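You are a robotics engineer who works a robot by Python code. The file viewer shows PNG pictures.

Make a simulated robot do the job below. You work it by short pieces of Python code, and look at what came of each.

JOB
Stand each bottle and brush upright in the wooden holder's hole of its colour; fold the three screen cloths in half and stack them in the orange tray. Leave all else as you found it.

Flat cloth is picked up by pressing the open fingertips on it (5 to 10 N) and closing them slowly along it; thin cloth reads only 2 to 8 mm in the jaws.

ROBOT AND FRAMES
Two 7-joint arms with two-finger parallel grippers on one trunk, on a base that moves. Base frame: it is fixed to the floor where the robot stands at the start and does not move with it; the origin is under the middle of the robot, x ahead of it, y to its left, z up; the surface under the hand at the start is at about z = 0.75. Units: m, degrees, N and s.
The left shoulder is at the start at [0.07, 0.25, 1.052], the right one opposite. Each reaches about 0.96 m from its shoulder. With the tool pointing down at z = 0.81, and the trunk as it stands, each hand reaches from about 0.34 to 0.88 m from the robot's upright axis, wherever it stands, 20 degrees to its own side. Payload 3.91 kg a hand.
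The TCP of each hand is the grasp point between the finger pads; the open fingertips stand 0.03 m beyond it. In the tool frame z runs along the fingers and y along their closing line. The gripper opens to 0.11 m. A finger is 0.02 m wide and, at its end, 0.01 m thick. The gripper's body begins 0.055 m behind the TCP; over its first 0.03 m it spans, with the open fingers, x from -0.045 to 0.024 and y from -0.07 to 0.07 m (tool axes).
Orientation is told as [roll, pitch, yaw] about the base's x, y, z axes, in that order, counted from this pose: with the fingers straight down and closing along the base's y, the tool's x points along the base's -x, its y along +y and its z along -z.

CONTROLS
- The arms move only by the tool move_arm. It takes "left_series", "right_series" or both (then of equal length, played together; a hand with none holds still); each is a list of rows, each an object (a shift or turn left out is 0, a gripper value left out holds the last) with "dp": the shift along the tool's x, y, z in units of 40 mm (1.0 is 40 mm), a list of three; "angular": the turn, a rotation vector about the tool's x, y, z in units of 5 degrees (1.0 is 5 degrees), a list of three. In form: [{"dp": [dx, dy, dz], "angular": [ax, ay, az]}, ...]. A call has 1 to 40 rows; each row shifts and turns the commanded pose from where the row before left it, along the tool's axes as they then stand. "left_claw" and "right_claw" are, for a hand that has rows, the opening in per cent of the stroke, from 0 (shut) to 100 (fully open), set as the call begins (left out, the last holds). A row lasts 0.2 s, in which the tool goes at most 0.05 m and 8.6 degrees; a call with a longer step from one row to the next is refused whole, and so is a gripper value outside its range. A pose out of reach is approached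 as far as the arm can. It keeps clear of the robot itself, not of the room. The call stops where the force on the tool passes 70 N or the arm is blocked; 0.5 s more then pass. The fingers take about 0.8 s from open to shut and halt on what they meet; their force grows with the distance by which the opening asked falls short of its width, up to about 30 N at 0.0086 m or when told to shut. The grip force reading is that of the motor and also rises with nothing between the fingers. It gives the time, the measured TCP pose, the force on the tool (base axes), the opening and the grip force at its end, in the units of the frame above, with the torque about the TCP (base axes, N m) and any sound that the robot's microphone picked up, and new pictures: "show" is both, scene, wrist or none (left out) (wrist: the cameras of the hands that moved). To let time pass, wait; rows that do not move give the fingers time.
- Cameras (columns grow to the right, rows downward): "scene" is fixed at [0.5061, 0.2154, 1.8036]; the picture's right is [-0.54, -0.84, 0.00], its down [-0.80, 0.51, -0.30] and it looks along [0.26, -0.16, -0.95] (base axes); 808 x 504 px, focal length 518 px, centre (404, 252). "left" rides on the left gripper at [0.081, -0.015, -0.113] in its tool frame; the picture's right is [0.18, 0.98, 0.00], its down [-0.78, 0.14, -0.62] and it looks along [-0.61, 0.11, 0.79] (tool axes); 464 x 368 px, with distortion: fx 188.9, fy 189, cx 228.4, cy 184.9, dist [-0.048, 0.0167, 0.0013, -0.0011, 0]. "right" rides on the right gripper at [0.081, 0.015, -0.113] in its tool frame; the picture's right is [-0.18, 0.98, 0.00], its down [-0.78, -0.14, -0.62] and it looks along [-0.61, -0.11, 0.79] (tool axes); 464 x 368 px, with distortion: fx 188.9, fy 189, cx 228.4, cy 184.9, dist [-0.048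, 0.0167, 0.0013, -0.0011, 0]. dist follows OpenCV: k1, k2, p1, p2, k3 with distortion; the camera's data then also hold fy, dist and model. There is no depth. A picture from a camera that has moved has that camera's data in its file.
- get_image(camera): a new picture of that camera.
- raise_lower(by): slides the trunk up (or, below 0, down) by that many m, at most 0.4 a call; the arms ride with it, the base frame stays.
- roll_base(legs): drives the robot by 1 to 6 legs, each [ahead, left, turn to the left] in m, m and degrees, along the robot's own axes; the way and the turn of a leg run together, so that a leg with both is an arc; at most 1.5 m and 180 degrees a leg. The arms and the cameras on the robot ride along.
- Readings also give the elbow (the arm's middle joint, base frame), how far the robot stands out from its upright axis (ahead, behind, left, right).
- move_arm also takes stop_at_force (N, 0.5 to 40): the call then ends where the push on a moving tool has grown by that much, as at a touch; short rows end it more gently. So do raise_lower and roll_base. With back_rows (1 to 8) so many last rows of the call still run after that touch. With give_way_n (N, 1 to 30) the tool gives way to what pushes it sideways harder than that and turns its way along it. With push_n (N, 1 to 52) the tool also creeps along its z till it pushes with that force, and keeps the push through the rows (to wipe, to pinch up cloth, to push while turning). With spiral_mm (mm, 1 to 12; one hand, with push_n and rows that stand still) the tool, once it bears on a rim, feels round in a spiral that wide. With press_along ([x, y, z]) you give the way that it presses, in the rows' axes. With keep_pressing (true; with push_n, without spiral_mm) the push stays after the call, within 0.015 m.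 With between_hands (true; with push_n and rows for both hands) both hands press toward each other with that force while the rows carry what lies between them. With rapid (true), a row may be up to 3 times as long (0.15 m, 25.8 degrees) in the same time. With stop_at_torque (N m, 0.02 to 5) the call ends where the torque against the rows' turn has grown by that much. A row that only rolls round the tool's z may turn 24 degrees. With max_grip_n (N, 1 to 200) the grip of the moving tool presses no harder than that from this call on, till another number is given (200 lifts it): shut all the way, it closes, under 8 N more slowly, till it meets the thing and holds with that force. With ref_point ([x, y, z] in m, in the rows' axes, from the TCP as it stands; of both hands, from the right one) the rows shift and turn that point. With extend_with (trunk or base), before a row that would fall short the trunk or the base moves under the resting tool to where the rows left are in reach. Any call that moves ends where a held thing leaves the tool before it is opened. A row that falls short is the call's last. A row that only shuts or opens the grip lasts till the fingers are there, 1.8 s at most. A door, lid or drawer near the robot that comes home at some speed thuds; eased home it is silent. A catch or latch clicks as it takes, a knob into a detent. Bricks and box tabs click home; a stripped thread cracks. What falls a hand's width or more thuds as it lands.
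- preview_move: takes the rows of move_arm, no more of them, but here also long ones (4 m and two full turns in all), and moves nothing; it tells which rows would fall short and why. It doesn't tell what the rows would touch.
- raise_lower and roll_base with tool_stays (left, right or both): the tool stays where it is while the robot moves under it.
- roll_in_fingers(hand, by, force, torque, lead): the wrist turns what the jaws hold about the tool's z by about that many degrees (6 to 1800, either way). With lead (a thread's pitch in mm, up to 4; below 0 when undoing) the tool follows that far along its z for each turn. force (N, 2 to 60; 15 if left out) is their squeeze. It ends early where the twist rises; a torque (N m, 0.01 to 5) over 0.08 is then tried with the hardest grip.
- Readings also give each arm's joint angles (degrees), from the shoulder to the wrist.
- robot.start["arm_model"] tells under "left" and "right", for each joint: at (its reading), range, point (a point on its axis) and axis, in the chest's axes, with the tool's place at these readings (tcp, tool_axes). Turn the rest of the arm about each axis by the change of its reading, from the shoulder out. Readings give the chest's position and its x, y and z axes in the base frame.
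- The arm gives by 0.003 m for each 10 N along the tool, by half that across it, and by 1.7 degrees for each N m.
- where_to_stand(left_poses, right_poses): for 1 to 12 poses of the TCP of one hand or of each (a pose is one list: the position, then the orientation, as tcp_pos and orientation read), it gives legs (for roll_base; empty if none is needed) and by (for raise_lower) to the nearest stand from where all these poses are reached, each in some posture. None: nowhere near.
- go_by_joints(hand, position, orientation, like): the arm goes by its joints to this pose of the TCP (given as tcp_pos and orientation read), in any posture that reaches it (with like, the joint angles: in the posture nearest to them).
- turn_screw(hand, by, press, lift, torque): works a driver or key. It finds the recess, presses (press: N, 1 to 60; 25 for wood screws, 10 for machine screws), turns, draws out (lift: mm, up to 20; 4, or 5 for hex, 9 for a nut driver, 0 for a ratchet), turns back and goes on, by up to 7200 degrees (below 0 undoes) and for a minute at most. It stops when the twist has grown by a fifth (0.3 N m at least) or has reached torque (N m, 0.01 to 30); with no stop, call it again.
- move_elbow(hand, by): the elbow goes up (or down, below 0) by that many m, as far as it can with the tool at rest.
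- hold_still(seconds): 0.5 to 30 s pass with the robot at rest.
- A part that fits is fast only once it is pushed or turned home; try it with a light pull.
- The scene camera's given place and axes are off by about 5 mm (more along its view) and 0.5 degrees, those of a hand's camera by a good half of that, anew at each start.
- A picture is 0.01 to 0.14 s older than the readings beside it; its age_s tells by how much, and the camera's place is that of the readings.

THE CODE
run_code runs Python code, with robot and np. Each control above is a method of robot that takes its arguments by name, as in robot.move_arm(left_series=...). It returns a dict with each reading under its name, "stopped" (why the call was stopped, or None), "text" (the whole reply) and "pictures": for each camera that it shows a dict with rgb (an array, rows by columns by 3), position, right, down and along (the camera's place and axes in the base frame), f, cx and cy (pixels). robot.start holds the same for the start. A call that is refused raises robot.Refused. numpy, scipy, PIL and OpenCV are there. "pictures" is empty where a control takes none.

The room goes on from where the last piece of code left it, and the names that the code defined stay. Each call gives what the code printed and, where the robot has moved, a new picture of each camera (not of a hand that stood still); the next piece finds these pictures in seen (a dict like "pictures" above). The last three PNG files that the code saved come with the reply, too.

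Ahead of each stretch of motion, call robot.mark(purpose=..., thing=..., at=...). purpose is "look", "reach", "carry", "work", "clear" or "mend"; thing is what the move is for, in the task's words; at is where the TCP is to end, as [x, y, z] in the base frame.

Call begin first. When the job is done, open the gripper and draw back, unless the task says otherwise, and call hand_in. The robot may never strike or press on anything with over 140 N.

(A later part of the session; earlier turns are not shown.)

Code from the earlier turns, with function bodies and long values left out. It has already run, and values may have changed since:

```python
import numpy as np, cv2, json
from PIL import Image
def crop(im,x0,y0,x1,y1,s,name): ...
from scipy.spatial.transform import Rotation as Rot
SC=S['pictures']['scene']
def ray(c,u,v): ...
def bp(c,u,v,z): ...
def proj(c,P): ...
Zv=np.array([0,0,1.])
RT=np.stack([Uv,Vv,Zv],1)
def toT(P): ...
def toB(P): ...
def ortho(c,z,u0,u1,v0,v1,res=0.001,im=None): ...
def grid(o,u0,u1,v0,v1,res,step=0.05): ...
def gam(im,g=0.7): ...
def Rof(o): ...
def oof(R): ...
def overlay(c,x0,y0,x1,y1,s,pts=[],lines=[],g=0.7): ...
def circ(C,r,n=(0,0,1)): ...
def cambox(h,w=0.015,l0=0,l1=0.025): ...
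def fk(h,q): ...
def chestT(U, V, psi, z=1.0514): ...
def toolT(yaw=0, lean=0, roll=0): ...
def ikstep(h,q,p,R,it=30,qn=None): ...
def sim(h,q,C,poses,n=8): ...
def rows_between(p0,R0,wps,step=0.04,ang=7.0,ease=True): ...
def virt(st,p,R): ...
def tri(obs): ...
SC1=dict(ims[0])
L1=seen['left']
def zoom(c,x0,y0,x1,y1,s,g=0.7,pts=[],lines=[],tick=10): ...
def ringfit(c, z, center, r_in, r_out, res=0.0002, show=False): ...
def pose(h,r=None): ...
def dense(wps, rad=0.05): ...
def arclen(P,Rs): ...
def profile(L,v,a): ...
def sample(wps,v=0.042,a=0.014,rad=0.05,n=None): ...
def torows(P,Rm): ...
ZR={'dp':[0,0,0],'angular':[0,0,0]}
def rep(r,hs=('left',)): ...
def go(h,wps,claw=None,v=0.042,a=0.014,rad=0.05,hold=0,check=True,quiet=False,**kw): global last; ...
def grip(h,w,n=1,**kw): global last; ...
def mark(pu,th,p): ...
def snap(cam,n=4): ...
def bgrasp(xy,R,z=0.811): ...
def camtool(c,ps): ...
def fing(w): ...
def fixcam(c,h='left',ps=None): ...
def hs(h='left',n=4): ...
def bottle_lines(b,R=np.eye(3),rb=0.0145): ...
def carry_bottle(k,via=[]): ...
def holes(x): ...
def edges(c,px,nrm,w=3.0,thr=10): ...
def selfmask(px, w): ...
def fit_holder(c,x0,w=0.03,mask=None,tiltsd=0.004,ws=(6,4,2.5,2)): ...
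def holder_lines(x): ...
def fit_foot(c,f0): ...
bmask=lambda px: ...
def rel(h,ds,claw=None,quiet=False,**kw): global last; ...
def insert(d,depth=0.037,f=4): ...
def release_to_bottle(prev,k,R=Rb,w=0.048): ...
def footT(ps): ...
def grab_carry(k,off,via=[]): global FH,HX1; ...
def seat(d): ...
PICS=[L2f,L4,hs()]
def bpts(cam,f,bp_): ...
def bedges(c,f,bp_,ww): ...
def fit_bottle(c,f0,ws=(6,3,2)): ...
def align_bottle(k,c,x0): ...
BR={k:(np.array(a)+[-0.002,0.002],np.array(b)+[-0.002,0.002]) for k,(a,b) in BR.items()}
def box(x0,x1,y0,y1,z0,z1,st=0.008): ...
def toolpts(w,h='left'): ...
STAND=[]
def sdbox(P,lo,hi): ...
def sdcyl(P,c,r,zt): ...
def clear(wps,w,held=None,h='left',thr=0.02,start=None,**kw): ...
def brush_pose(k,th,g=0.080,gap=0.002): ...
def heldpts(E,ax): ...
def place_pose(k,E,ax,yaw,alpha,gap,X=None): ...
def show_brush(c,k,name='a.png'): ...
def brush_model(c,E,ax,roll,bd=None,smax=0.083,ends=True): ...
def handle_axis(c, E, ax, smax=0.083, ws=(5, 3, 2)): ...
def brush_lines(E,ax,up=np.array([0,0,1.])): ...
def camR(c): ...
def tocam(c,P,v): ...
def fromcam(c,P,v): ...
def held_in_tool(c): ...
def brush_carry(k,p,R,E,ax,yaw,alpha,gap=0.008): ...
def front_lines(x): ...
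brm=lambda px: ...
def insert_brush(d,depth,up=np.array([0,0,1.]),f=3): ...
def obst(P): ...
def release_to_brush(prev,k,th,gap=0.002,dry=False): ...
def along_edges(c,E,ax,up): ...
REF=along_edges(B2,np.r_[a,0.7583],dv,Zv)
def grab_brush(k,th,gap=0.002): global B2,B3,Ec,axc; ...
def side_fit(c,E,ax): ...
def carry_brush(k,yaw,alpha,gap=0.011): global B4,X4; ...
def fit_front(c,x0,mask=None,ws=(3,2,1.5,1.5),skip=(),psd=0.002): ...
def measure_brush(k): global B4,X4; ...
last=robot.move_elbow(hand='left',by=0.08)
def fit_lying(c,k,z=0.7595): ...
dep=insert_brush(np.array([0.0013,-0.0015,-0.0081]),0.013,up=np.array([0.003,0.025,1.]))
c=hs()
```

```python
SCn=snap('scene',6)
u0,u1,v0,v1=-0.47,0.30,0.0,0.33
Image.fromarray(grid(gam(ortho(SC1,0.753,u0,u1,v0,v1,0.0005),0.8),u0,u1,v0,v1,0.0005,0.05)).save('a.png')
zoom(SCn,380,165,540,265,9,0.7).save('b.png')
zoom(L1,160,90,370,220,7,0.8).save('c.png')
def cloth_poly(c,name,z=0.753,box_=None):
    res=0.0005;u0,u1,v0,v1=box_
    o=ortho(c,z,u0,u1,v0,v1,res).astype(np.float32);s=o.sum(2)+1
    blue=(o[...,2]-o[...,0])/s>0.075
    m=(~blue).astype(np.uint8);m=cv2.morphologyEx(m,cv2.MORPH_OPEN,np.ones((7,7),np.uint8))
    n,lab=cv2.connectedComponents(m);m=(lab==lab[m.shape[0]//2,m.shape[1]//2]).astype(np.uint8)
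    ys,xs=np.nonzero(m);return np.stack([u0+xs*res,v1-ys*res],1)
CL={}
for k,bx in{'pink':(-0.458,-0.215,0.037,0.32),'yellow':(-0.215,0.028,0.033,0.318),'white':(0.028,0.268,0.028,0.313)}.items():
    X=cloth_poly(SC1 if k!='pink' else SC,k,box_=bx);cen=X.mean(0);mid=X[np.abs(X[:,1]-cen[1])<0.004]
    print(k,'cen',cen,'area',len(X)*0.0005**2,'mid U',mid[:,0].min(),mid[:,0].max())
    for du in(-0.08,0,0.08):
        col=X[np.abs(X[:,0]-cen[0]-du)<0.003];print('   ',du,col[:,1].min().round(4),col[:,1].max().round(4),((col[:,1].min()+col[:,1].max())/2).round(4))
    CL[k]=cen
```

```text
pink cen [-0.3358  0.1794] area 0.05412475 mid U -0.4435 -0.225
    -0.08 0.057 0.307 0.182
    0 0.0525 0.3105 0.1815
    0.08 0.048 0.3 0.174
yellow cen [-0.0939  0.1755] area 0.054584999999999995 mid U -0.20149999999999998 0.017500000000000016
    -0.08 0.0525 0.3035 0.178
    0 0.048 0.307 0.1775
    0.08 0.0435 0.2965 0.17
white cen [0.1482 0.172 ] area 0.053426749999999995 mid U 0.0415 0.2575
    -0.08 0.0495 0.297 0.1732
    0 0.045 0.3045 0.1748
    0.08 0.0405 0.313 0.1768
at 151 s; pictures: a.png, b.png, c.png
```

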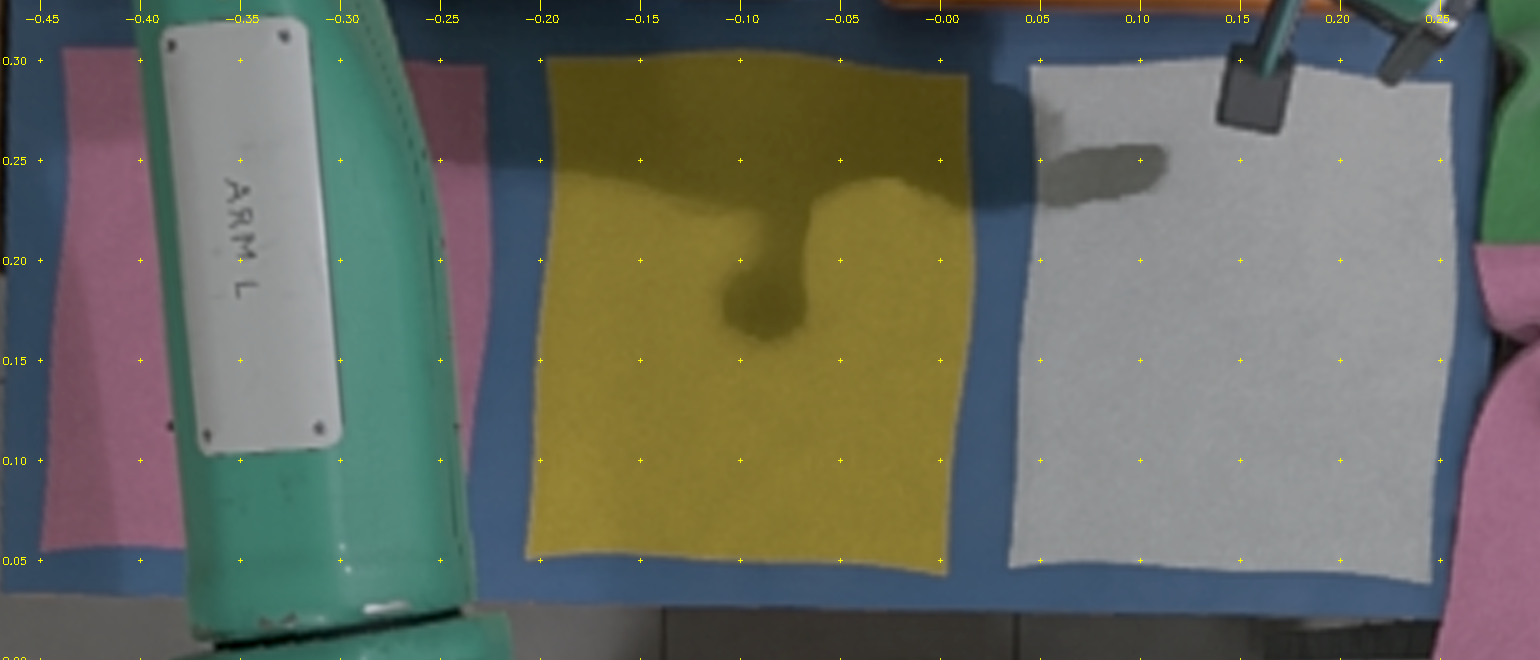

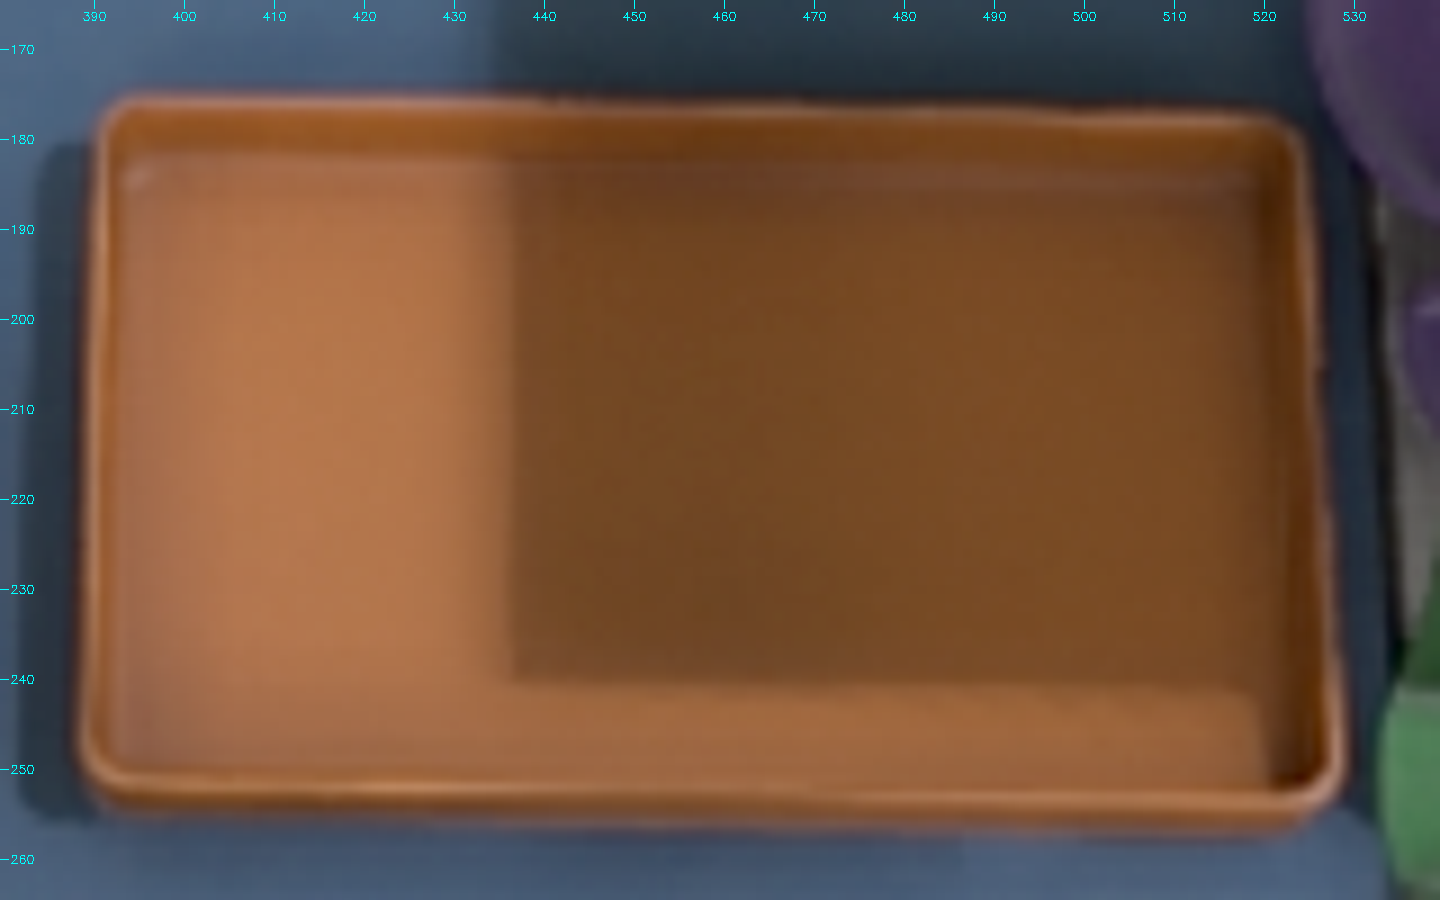

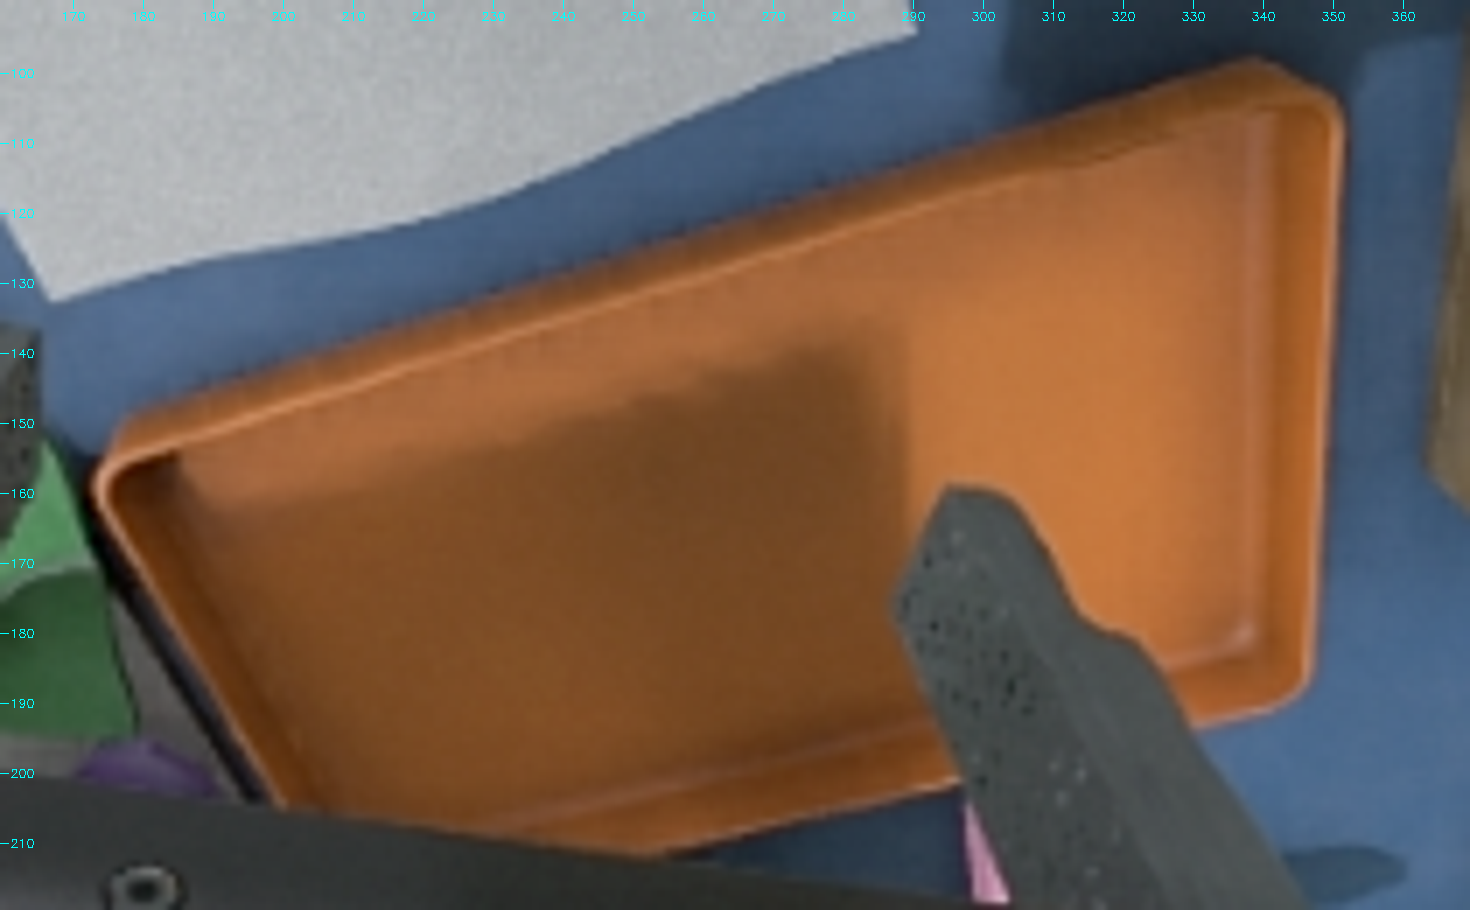

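```python
for uv in[(389.5,251.5),(528,254),(391,175.7),(524,178)]: print('rim',toT(bp(SC,*uv,0.780)))
print(tri([(SC,390.8,250.3),(L1,349.5,104.7)]),tri([(SC,392,177),(L1,345,189)]),tri([(SC,527,252.5),(L1,174,157)]))
o,d=ray(PICS[5],4,351);o=toT(o);d=d@RT;sh=o+d*(0.672-o[1])/d[1];print('shelf under',sh,toT(bp(SC,609.5,157.5,sh[2]+0.02)))
def ctool(h,lean=0,yaw=0,out=0):
    R=toolT(90 if h=='left' else -90,out)
    return Rot.from_rotvec([0,0,-np.radians(yaw)]).as_matrix()@Rot.from_rotvec([np.radians(lean),0,0]).as_matrix()@R
print(ctool('left',10)[:,2],ctool('left')[:,0],ctool('right')[:,0])
def pair(U,V,z,half=0.08,lean=0,yaw=0,out=0):
    # fingertip mid-points at (U,V,z)
    e=np.array([np.cos(np.radians(yaw)),-np.sin(np.radians(yaw)),0]);o={}
    for h,s in(('left',-1),('right',1)):
        R=ctool(h,lean,yaw,out);o[h]=(np.array([U,V,z])+s*half*e-0.03*R[:,2],R)
    return o
def virt(st,p,R):
    c,Rc=chestT(*st);C=(toT(last['chest position']),RT.T@np.array(last['chest axes']).T)
    return C[0]+C[1]@(Rc.T@(np.array(p)-c)),C[1]@Rc.T@R
def rows2(seq,v=0.04,a=0.014,rad=0.05,starts=None):
    W={h:[(starts or {}).get(h) or pose(h)]+(seq[h] if isinstance(seq,dict) else [s[h] for s in seq]) for h in('left','right')}
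    n=max(len(sample(W[h],v,a,rad)[0])-1 for h in W)
    return {h+'_series':torows(*sample(W[h],v,a,rad,n=n)) for h in W}
q,Q=pose('left');y0=np.degrees(np.arctan2(Q[1,1],-Q[0,1]))
pre=pair(0.146,0.172,0.80,yaw=2)
wl=[(q+[0,-0.001,0.03],toolT(y0,78),0.02),(q+[0,0.008,0.10],toolT(y0+5,52),0.04),(np.array([-0.15,0.27,0.96]),toolT(45,15),0.08),(pre['left'][0]+[-0.02,0.005,0.07],pre['left'][1]),pre['left']]
wr=[(pre['right'][0]+[0.04,-0.02,0.1],toolT(-70,0)),pre['right']]
clear(wl,0.03)
rw=rows2({'left':wl,'right':wr});print(len(rw['left_series']),robot.preview_move(**rw)['text'])
C=(toT(last['chest position']),RT.T@np.array(last['chest axes']).T)
for h,w in(('left',wl),('right',wr)):
    for o in sim(h,last[h+'_joint angles'],C,[x[:2] for x in w]): print(h,np.round(o[0]),round(o[1],4),o[2])
for st in[(0.03,-0.275,2),(0.0,-0.275,4),(0.06,-0.275,0)]:
    seq=[pair(0.146,0.172,0.755),pair(0.13,0.22,0.88),pair(0.115,0.455,0.765,lean=-8),pair(0.115,0.455,0.85),pair(-0.095,0.176,0.755),pair(-0.338,0.18,0.755),pair(-0.338,0.18,0.88)]
    print(st)
    for h,q0 in(('left',[90,60,-90,120,90,-90,0]),('right',[90,60,-90,120,-90,90,0])):
        for o in sim(h,q0,chestT(*st),[s[h] for s in seq]): print('  ',h,np.round(o[0]),round(o[1],4),o[2])
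```

```text
rim [-0.0301  0.3263  0.78  ]
rim [0.257  0.3208 0.78  ]
rim [-0.0283  0.4995  0.78  ]
rim [0.2609 0.494  0.78  ]
(array([-0.0264,  0.3265,  0.7948]), [0.0024, 0.0024]) (array([-0.0258,  0.4917,  0.7897]), [0.0001, 0.0001]) (array([0.2594, 0.3337, 0.759 ]), [0.0031, 0.0031])
shelf under [0.2942 0.672  1.1498] [0.2803 0.3366 1.1698]
[ 0.      0.1736 -0.9848] [-1. -0.  0.] [ 1. -0.  0.]
clearance {('fing', 'brushes'): (0.0022, 0.13), ('cam', 'table'): (0.0084, 0.0)}
23 right hand would fall short: row 15, 16, 17, 18, 19, 20, 21, 22, 23 (row 15: joint 7 at its end (1 is at the shoulder); short by 0.013 m and 5.0 degrees; another posture of the arm reaches the last pose; with extend_with the robot looks for a place from which the rows are in reach)
left [  98.  119. -121.  139.  -16.  -49.   97.] 0.0 [-0.5996 -0.0718  1.0174]
left [ 78. 117. -77. 135.  54. -51.  57.] 0.0 [-0.5978 -0.0558  1.0917]
left [ 74.  88. -56. 132.  94. -91.  30.] 0.0 [-0.5286  0.1301  1.0537]
left [  76.   46.  -67.  128.   90. -106.   18.] 0.0 [-0.2952  0.2826  0.9883]
left [  70.   43.  -73.  126.   80. -101.   17.] 0.0001 [-0.2836  0.2775  0.9526]
right [  87.   22.  -76.  104.  -90.  103. -170.] 0.151 [ 0.5342 -0.0928  1.0372]
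right [  90.   17.  -95.  101.  -91.   85. -170.] 0.2331 [ 0.51   -0.0664  1.0549]
(0.03, -0.275, 2)
   left [ 83.  17. -95. 111.  82. -86.   6.] 0.0 [-0.3028  0.1932  1.0051]
   left [ 93.  19. -86. 106.  94. -94.  -1.] 0.0 [-0.3186  0.1916  1.074 ]
   left [ 84.   3. -90.  44.  92. -91. -47.] 0.0001 [-0.2031  0.203   1.0129]
   left [ 91.   8. -89.  56.  90. -91. -39.] 0.0001 [-0.2382  0.2046  1.0605]
   left [ 83.  55. -95. 127.  80. -84. -15.] 0.0001 [-0.5243  0.0604  1.0195]
   left [ 84.  85. -96. 118.  84. -80. -55.] 0.0 [-0.6125 -0.1279  1.0438]
   left [ 94.  86. -87. 119.  94. -97. -55.] 0.0 [-0.6132 -0.1321  1.0566]
   right [  80.   48.  -92.  124. -101.   86.  164.] 0.0001 [0.5764 0.0544 1.0035]
   right [ 91.  43. -84. 116. -86.  96. 161.] 0.0 [0.5522 0.0827 1.0618]
   right [ 84.  16. -89.  53. -90.  92. 125.] 0.0001 [0.3891 0.171  1.0112]
   right [ 90.  21. -87.  64. -91.  93. 131.] 0.0001 [0.4222 0.1624 1.0541]
   right [  55.    6.  -66.  106. -122.  113.  170.] 0.0267 [0.3204 0.1175 0.8286]
   right [  63.  -21.  -74.   66. -124.  103.  170.] 0.0643 [0.1323 0.1237 0.8944]
   right [  75.  -21.  -67.   67. -115.  111.  170.] 0.0815 [0.134  0.15   0.9686]
(0.0, -0.275, 4)
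   left [ 83.  15. -95. 109.  82. -86.   8.] 0.0 [-0.3018  0.2069  1.0047]
   left [ 93.  18. -86. 104.  94. -94.   1.] 0.0 [-0.3194  0.2062  1.0735]
   left [ 84.   2. -90.  43.  92. -91. -45.] 0.0001 [-0.2117  0.2105  1.0124]
   left [ 91.   7. -89.  56.  90. -92. -38.] 0.0001 [-0.2463  0.2137  1.0602]
   left [ 83.  53. -95. 128.  80. -84. -11.] 0.0001 [-0.5329  0.0894  1.0176]
   left [ 83.  86. -96. 121.  83. -80. -50.] 0.0 [-0.6379 -0.1103  1.0441]
   left [ 94.  86. -86. 122.  94. -97. -50.] 0.0 [-0.6387 -0.1145  1.0564]
   right [  80.   50.  -92.  123. -100.   86.  160.] 0.0001 [0.5654 0.0261 1.0062]
   right [ 91.  45. -84. 115. -86.  96. 157.] 0.0 [0.5411 0.0575 1.0626]
   right [ 84.  16. -89.  51. -90.  92. 121.] 0.0001 [0.3696 0.1599 1.0124]
   right [ 90.  21. -88.  63. -91.  92. 128.] 0.0001 [0.4046 0.1496 1.055 ]
   right [  58.   10.  -69.  108. -117.  111.  170.] 0.0197 [0.3287 0.116  0.8497]
   right [  62.  -21.  -73.   70. -125.  105.  170.] 0.0394 [0.1159 0.1147 0.8838]
   right [  74.  -21.  -66.   71. -116.  113.  170.] 0.0611 [0.1187 0.1433 0.9572]
(0.06, -0.275, 0)
   left [ 83.  19. -95. 113.  81. -86.   4.] 0.0 [-0.3033  0.1775  1.0056]
   left [ 93.  21. -86. 107.  94. -94.  -4.] 0.0 [-0.317   0.1753  1.0745]
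   left [ 84.   3. -91.  44.  92. -91. -49.] 0.0001 [-0.1927  0.1946  1.0136]
   left [ 91.   8. -89.  57.  91. -91. -42.] 0.0001 [-0.2287  0.1946  1.0608]
   left [ 83.  57. -95. 126.  80. -83. -20.] 0.0001 [-0.5131  0.0313  1.0215]
   left [ 84.  84. -96. 114.  85. -80. -59.] 0.0 [-0.5861 -0.1432  1.0433]
   left [ 94.  85. -87. 115.  93. -96. -60.] 0.0 [-0.5868 -0.1472  1.0571]
   right [  80.   46.  -92.  125. -101.   87.  169.] 0.0001 [0.5849 0.0825 1.0008]
   right [ 91.  42. -84. 117. -86.  96. 165.] 0.0 [0.5611 0.1077 1.061 ]
   right [ 83.  17. -89.  55. -90.  92. 128.] 0.0 [0.4065 0.1824 1.0099]
   right [ 90.  22. -87.  66. -91.  93. 134.] 0.0001 [0.438  0.1754 1.0531]
   right [  54.    4.  -65.  104. -124.  113.  170.] 0.0282 [0.3192 0.1247 0.8232]
   right [  66.  -21.  -75.   61. -122.  101.  170.] 0.0898 [0.1483 0.1328 0.9072]
   right [  80.  -21.  -70.   62. -110.  107.  170.] 0.0946 [0.1487 0.1582 0.9936]
at 151 s; pictures: scene
```

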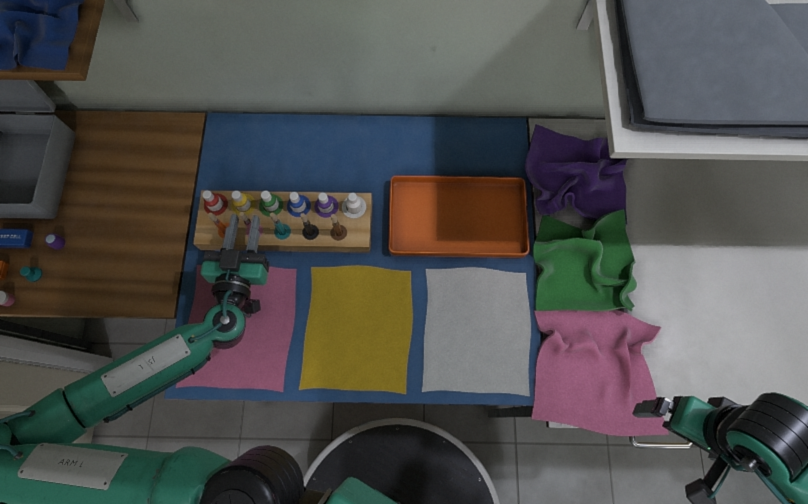

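```python
C=(toT(last['chest position']),RT.T@np.array(last['chest axes']).T)
pr,Rr=pair(0.165,0.165,0.87,yaw=2)['right']
qf,e=ikstep('right',[92,18,-88,98,90,-92,-50],C[1].T@(pr-C[0]),C[1].T@Rr,100);print(qf,e)
q0=np.array(last['right_joint angles']);p0=pose('right')[0]
for s in np.linspace(0,1,9):
    t,R_,P,_=fk('right',q0+(qf-q0)*s);t=C[1]@t+C[0];u=(pr-p0)/np.linalg.norm(pr-p0);w=t-p0;w=w-u*np.clip(w@u,0,np.linalg.norm(pr-p0))
    print(t,round(np.linalg.norm(w),3),C[1]@P[5]+C[0])
wl=[(q+[0,-0.001,0.03],toolT(y0,78),0.02),(q+[0,0.006,0.10],toolT(y0+3,54),0.04),(np.array([-0.22,0.28,0.96]),toolT(40,25),0.08),(np.array([-0.10,0.20,0.90]),ctool('left',yaw=2))]
clear(wl,0.03)
mark('clear','pink brush',wl[-1][0])
go('left',wl)
```

```text
[ 92.0722  19.8136 -87.0664 101.9056  92.7754 -93.1187 -35.9854] 7.98145537029542e-05
[ 0.4015 -0.0228  1.0068] 0.004 [ 0.4003 -0.0221  1.1968]
[0.2896 0.0135 1.0257] 0.087 [0.3884 0.0056 1.1878]
[0.2098 0.059  1.086 ] 0.176 [0.3743 0.0325 1.1772]
[0.1818 0.127  1.1476] 0.244 [0.358  0.0582 1.1651]
[0.1979 0.2083 1.1669] 0.271 [0.3396 0.0826 1.1517]
[0.2312 0.2734 1.1241] 0.25 [0.319  0.1054 1.1373]
[0.2543 0.2905 1.0359] 0.187 [0.2963 0.1264 1.122 ]
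[0.2559 0.2472 0.9465] 0.098 [0.2716 0.1454 1.1062]
[0.245  0.1622 0.9   ] 0.0 [0.2449 0.1621 1.09  ]
clearance {('fing', 'brushes'): (0.0024, 0.13), ('cam', 'table'): (0.0084, 0.0)}
left t 155.2 p [-0.1005  0.1991  0.9004] z [ 0.0017 -0.0018 -1.    ] F [-0.4677  0.1768 -0.4   ] M [-0.0261 -0.0521  0.    ] w 0.0304 g 0.1 q [67.6, 73.4, -57.4, 137.9, 94.0, -101.9, 1.2] elb [-0.464   0.198   1.0132]
  >> left joints allow a turn about the tool's z of: [170.0, -170.0]
at 155 s; pictures: scene, left
```

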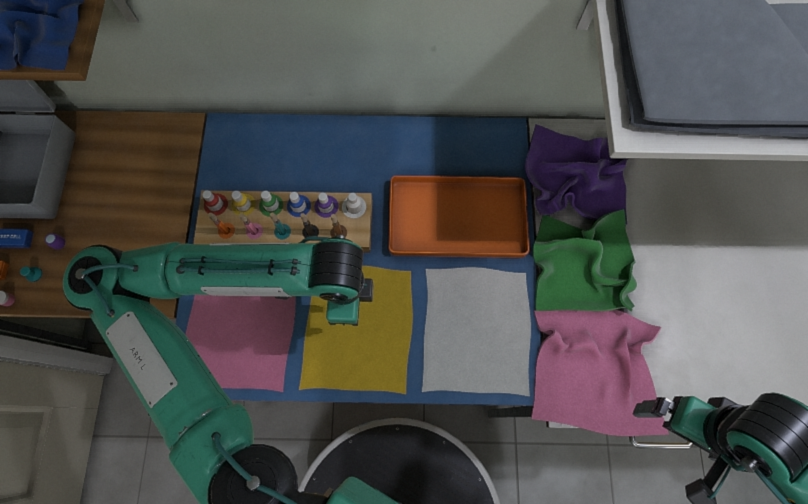

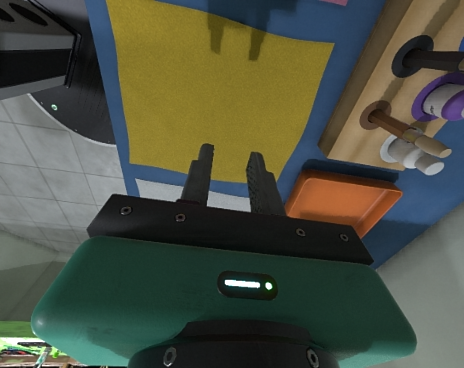

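```python
C=(toT(last['chest position']),RT.T@np.array(last['chest axes']).T)
pr,Rr=pair(0.17,0.14,0.86,yaw=2)['right']
qf,e=ikstep('right',[92,18,-88,98,90,-92,-50],C[1].T@(pr-C[0]),C[1].T@Rr,100)
qm=np.array([96,52,-88,126,20,-6,-70.])
tp=np.vstack(list(toolpts(0.11,'right').values()))
for qa,qb in((q0,qm),(qm,qf)):
    pa=C[1]@fk('right',qa)[0]+C[0];pb=C[1]@fk('right',qb)[0]+C[0]
    for s in np.linspace(0,1,6):
        t,R_,P,_=fk('right',qa+(qb-qa)*s);t=C[1]@t+C[0];u=(pb-pa)/np.linalg.norm(pb-pa);w=t-pa;w=w-u*np.clip(w@u,0,np.linalg.norm(pb-pa))
        X=t+tp@(C[1]@R_).T
        print(t,'dev',round(np.linalg.norm(w),3),'shelf',round(sdbox(X,[0.27,0.325,1.13],[1,0.7,1.3]).min(),3),'minz',X[:,2].min().round(3),'minU',X[:,0].min().round(3))
t,R_,_,_=fk('right',qm);pm=C[1]@t+C[0];Rm_=C[1]@R_;print(oof(RT@Rm_),qf)
```

```text
[ 0.4024 -0.022   1.0064] dev 0.0 shelf 0.276 minz 0.976 minU 0.321
[ 0.3088 -0.0107  1.0105] dev 0.07 shelf 0.264 minz 0.956 minU 0.244
[0.2397 0.0079 1.0514] dev 0.108 shelf 0.249 minz 0.993 minU 0.191
[0.212  0.0452 1.1021] dev 0.106 shelf 0.214 minz 1.049 minU 0.169
[0.2254 0.0981 1.1296] dev 0.066 shelf 0.159 minz 1.069 minU 0.165
[0.264  0.1488 1.1113] dev 0.0 shelf 0.123 minz 1.035 minU 0.199
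[0.264  0.1488 1.1113] dev 0.0 shelf 0.123 minz 1.035 minU 0.199
[0.2812 0.2008 1.0748] dev 0.057 shelf 0.105 minz 1.006 minU 0.224
[0.2886 0.2264 1.0185] dev 0.088 shelf 0.082 minz 0.947 minU 0.238
[0.2834 0.2209 0.9584] dev 0.085 shelf 0.121 minz 0.891 minU 0.234
[0.2685 0.1876 0.9113] dev 0.052 shelf 0.153 minz 0.858 minU 0.223
[0.25   0.1372 0.89  ] dev 0.0 shelf 0.138 minz 0.86 minU 0.197
[-93.4111  56.6914  92.9486] [ 91.356   22.7006 -87.5217 107.0572  92.1191 -92.4654 -33.7674]
at 155 s; pictures: none, as the robot has not moved
```

```python
mark('reach','white screen cloth',pr)
fl=lambda a:[float(x) for x in a]
last=robot.go_by_joints(hand='right',position=fl(toB(pm)),orientation=fl(oof(RT@Rm_)),like=fl(qm));rep(last,('right',))
if not last['stopped'] and last['right_joint angles'][5]<30:
    last=robot.go_by_joints(hand='right',position=fl(toB(pr)),orientation=fl(oof(RT@Rr)),like=fl(qf));rep(last,('right','left'))
```

```text
right t 158.8 p [0.2637 0.1492 1.1112] z [-0.6187  0.7851  0.0279] F [ 0.138  -0.0308  0.2   ] M [-0.0031 -0.0138  0.01  ] w 0.1098 g 0.1 q [98.1, 52.1, -89.6, 126.5, 15.0, -6.2, -64.0] elb [ 0.6253 -0.2807  1.0891]
right t 161.5 p [0.2494 0.137  0.8903] z [ 0.0035  0.0016 -1.    ] F [-0.5601 -0.2372  0.3   ] M [ 0.0398 -0.0813  0.01  ] w 0.1098 g 0.0 q [92.8, 22.8, -88.3, 107.9, 93.0, -91.9, -33.2] elb [ 0.5398 -0.0958  1.069 ]
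left t 161.5 p [-0.1013  0.1998  0.9   ] z [ 0.0034 -0.0036 -1.    ] F [ 0.0616  0.276  -0.2   ] M [-0.0552  0.0123 -0.01  ] w 0.0304 g 0.0 q [69.6, 73.7, -58.9, 137.9, 94.7, -101.6, 1.3] elb [-0.4647  0.1973  1.015 ]
at 162 s; pictures: scene, right
```

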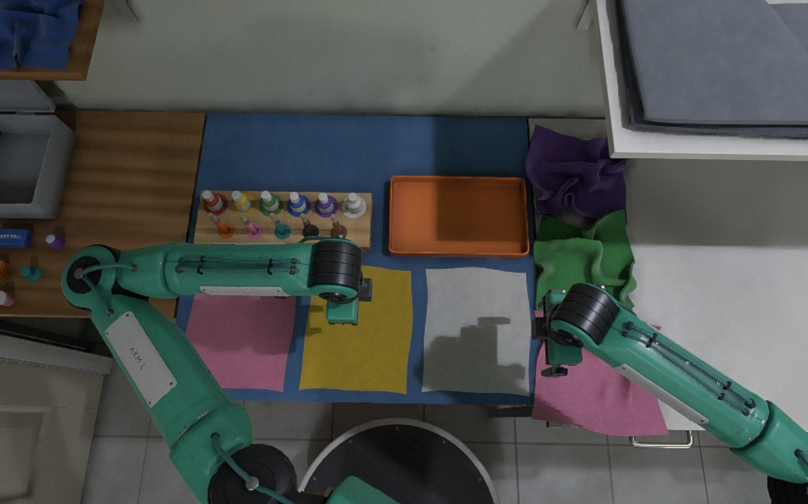

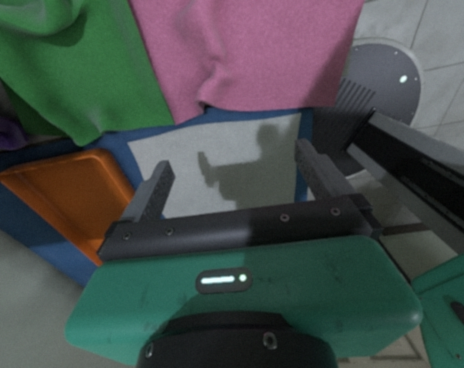

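```python
def longrows(h,wps):
    P=np.array([pose(h)[0]]+[w[0] for w in wps]);Rm=np.array([pose(h)[1]]+[w[1] for w in wps]);return torows(P,Rm)
def vprev(st,seq):
    return robot.preview_move(**{h+'_series':longrows(h,[virt(st,*s[h]) for s in seq]) for h in('left','right')})['text']
for st in[(0.02,-0.275,2),(-0.02,-0.275,5),(0.06,-0.275,0),(0.0,-0.285,3)]:
    seq=[pair(0.146,0.172,0.85,yaw=2),pair(0.146,0.172,0.755,yaw=2),pair(0.13,0.2,0.88),pair(0.115,0.455,0.765,lean=-8),pair(0.115,0.455,0.85),pair(0.1,0.25,0.85),pair(-0.095,0.176,0.755,yaw=2),pair(-0.095,0.176,0.88,yaw=2),pair(-0.338,0.18,0.755,yaw=2),pair(-0.338,0.18,0.88,yaw=2)]
    print(st,vprev(st,seq))
    for o in sim('right',[90,40,-90,120,90,-90,0],chestT(*st),[s['right'] for s in seq[3::3]]): print('  ',np.round(o[0]),round(o[1],4),o[2])
```

```text
(0.02, -0.275, 2) every row is in reach
   [ 85.  17. -92.  53.  93. -91. -56.] 0.0001 [0.3858 0.1698 1.0185]
   [ 83.  13. -95. 108.  82. -85.   6.] 0.0 [0.3542 0.1767 1.0068]
   [ 94. -21. -86.  69.  92. -93.   1.] 0.0221 [0.1228 0.1581 1.0779]
(-0.02, -0.275, 5) every row is in reach
   [ 85.  16. -92.  50.  92. -92. -61.] 0.0001 [0.3569 0.154  1.0188]
   [ 83.  15. -95. 110.  82. -85.   2.] 0.0001 [0.3537 0.1538 1.007 ]
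   [ 93. -20. -85.  74.  92. -94.   2.] 0.0 [0.1109 0.1543 1.0731]
(0.06, -0.275, 0) right hand would fall short: row 9, 10 (row 9: joint 2 at its end (1 is at the shoulder); short by 0.024 m and 0.0 degrees; no clear posture reaches the last pose from here; it does with the base 0.0 m ahead and 0.1 to the left; it does with the tool turned by [14.0, -5.0, 0.0] degrees about the base axes; with extend_with the robot looks for a place from which the rows are in reach)
   [ 85.  17. -92.  55.  93. -91. -52.] 0.0001 [0.4064 0.1832 1.0179]
   [ 84.   9. -95. 105.  82. -85.   8.] 0.0 [0.3537 0.1916 1.0069]
   [ 95. -21. -88.  62.  94. -92.   0.] 0.0704 [0.1476 0.1608 1.085 ]
(0.0, -0.285, 3) every row is in reach
   [ 85.  16. -92.  49.  93. -91. -60.] 0.0002 [0.3624 0.1567 1.0186]
   [ 84.  14. -95. 108.  82. -85.   3.] 0.0001 [0.3538 0.158  1.0077]
   [ 93. -21. -86.  70.  92. -94.   0.] 0.0 [0.1104 0.1465 1.0739]
at 162 s; pictures: scene
```

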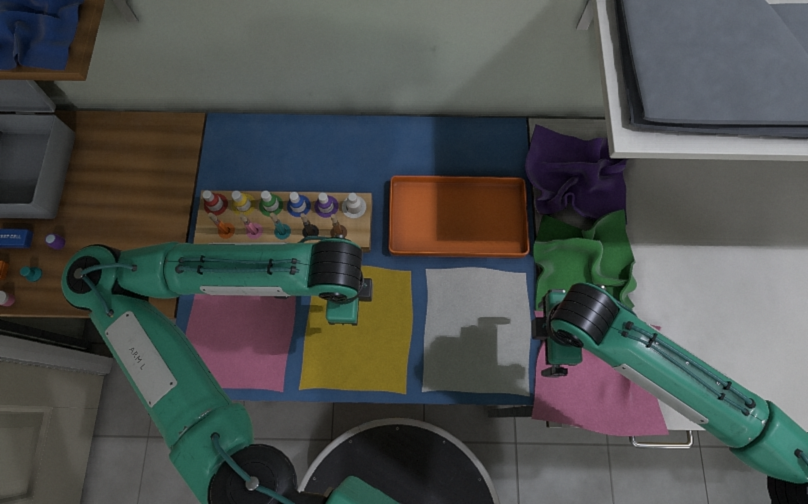

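```python
last=robot.roll_base(legs=[[0.008,0.002,26.5]],tool_stays='both');rep(last,('left','right'))
print(toT(list(last['robot x, y, heading'][:2])+[0]),last['robot x, y, heading'])
def go2(seq,claw=None,v=0.04,a=0.014,rad=0.05,hold=0,check=True,**kw):
    global last
    rw=rows2(seq,v,a,rad)
    for k in rw: rw[k]=rw[k]+[ZR]*hold
    if check:
        t=robot.preview_move(**rw)['text']
        if 'every row is in reach' not in t: raise RuntimeError(t)
    if claw is not None: kw['left_claw']=kw['right_claw']=float(claw/0.11*100)
    last=robot.move_arm(**rw,**kw);rep(last,('left','right'));return last
assert not last['stopped']
go2([pair(0.146,0.172,0.80,yaw=2)],claw=0.05)
cl=hs('left');cr=hs('right')
u0,u1,v0,v1=0.0,0.30,0.0,0.34
Image.fromarray(np.hstack([grid(gam(ortho(c,0.754,u0,u1,v0,v1,0.0004),0.8),u0,u1,v0,v1,0.0004,0.05) for c in(cl,cr)])).save('a.png')
```

```text
left t 165.8 p [-0.0984  0.1997  0.9006] z [-0.0036 -0.0033 -1.    ] F [-0.0844 -0.0536 -0.1   ] M [ 0.0023 -0.0222 -0.01  ] w 0.0304 g 0.0 q [75.5, 34.0, -67.3, 119.5, 86.4, -108.5, -6.1] elb [-0.4485  0.1545  0.9769]
right t 165.8 p [0.2518 0.1362 0.8901] z [-0.0017  0.0018 -1.    ] F [-0.0308 -0.138   0.3   ] M [ 0.0192 -0.0115  0.01  ] w 0.1098 g 0.1 q [90.9, 59.6, -86.1, 130.7, 93.1, -93.1, -20.7] elb [ 0.5845 -0.0282  1.06  ]
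[-0.0137 -0.2782  0.    ] [0.2786, 0.3761, -36.2]
left t 168.3 p [0.0648 0.1752 0.8292] z [ 0.0001  0.0017 -1.    ] F [-0.1688 -0.1072  0.2   ] M [ 0.0107 -0.0169  0.    ] w 0.0502 g 0.1 q [80.4, 12.6, -85.1, 107.2, 81.6, -95.4, 5.7] elb [-0.3037  0.2015  0.989 ]
right t 168.3 p [0.2252 0.169  0.8304] z [-0.0035  0.0001 -1.    ] F [ 0.0764 -0.3069  0.4   ] M [ 0.0498 -0.0039  0.01  ] w 0.0505 g 0.1 q [85.2, 53.1, -89.6, 125.0, 85.4, -88.5, -19.9] elb [0.56   0.0085 1.0322]
  >> left joints allow a turn about the tool's z of: [170.0, -170.0]
  >> right joints allow a turn about the tool's z of: [190.0, -150.0]
at 168 s; pictures: scene, right, left, a.png
```

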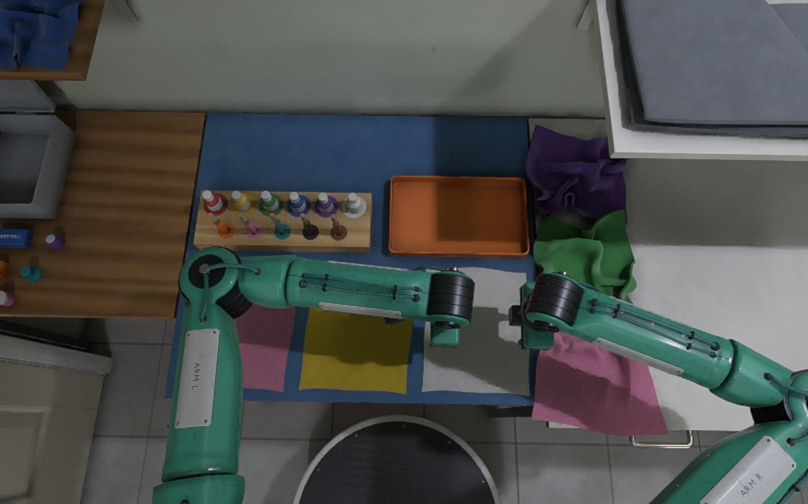

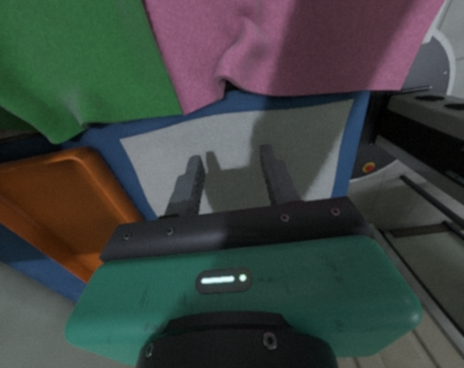

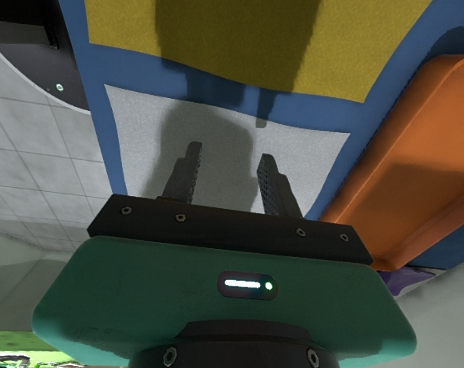

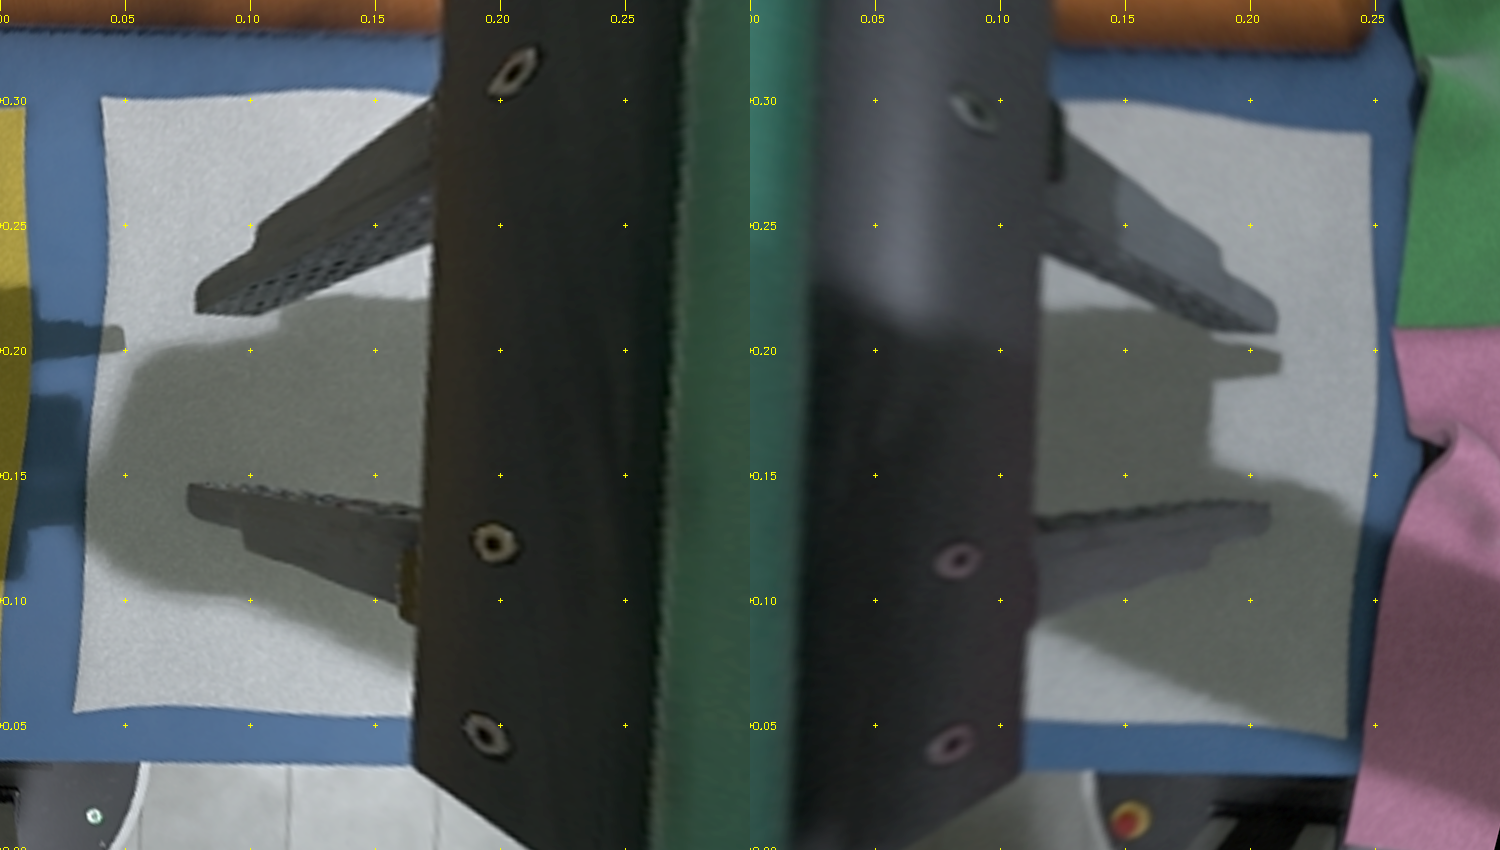

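```python
def pinch(name,pl,pr_,yaw=2,z=0.757):
    global last
    t={'left':(np.r_[pl,z+0.03],ctool('left',yaw=yaw)),'right':(np.r_[pr_,z+0.029],ctool('right',yaw=yaw))}
    mark('reach',name+' screen cloth',t['left'][0])
    go2([t],v=0.02,a=0.008)
    mark('work',name+' screen cloth',t['left'][0]-[0,0,0.005])
    last=robot.move_arm(left_series=[ZR]*5,right_series=[ZR]*5,push_n=7);rep(last,('left','right'))
    last=robot.move_arm(left_series=[ZR]*10,right_series=[ZR]*10,left_claw=0,right_claw=0,push_n=7,max_grip_n=7.5);rep(last,('left','right'))
    look2()
def look2():
    global cl,cr
    cl=hs('left');cr=hs('right')
    Image.fromarray(np.hstack([zoom(c,110,60,350,230,4,0.8,tick=20) for c in(cl,cr)])).save('a.png')
pinch('white',[0.062,0.179],[0.222,0.168])
```

```text
left t 169.4 p [0.062  0.179  0.7867] z [-0.0017  0.0018 -1.    ] F [-0.0308 -0.138  -0.1   ] M [ 0.0138 -0.0031  0.    ] w 0.0502 g 0.1 q [77.0, 13.2, -88.1, 106.1, 77.3, -92.5, 4.3] elb [-0.3087  0.196   0.967 ]
right t 169.4 p [0.222  0.1684 0.7849] z [ 0.0035 -0.0001 -1.    ] F [ 0.13   -0.3913  0.2   ] M [0.0529 0.0099 0.    ] w 0.0505 g 0.1 q [81.3, 52.0, -93.0, 123.9, 79.7, -85.0, -19.3] elb [0.5553 0.0126 1.014 ]
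  >> left joints allow a turn about the tool's z of: [170.0, -170.0]
  >> right joints allow a turn about the tool's z of: [190.0, -150.0]
left t 170.6 p [0.0615 0.1783 0.7835] z [-0.0015  0.007  -1.    ] F [0.1849 0.8281 8.5   ] M [ 0.0675  0.0429 -0.02  ] w 0.0505 g 0.3 q [76.7, 13.2, -88.4, 106.1, 76.7, -92.2, 4.3] elb [-0.3095  0.1953  0.965 ]
right t 170.6 p [0.2216 0.1681 0.7831] z [ 0.0036  0.0034 -1.    ] F [ 1.3266 -0.2237  8.3   ] M [ 0.0637 -0.007   0.01  ] w 0.0505 g 0.0 q [81.0, 52.0, -93.2, 123.8, 79.2, -84.7, -19.3] elb [0.5553 0.0124 1.0132]
  >> left_mean force: [0.33, -0.33, 4.3]
  >> right_mean force: [-0.55, -0.53, 5.22]
  >> left joints allow a turn about the tool's z of: [170.0, -170.0]
  >> right joints allow a turn about the tool's z of: [190.0, -150.0]
left t 176.6 p [0.0616 0.1794 0.7834] z [-0.0034  0.0019 -1.    ] F [1.0075 2.8905 3.9   ] M [ 0.0629 -0.043  -0.01  ] w 0.0023 g 13.8 q [76.7, 13.1, -88.2, 105.8, 76.9, -92.4, 4.2] elb [-0.3083  0.1952  0.9651]
right t 176.6 p [0.2213 0.168  0.7832] z [-0.0016  0.0035 -1.    ] F [-1.4443 -2.5756  9.2   ] M [-0.0629  0.043   0.04  ] w 0.0065 g 9.5 q [80.8, 52.2, -92.9, 123.9, 79.2, -84.6, -19.6] elb [0.5564 0.0109 1.012 ]
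  >> left_mean force: [1.74, -1.58, 7.12]
  >> right_mean force: [0.42, 1.84, 6.94]
  >> left joints allow a turn about the tool's z of: [170.0, -170.0]
  >> right joints allow a turn about the tool's z of: [190.0, -150.0]
at 177 s; pictures: scene, right, left, a.png
```

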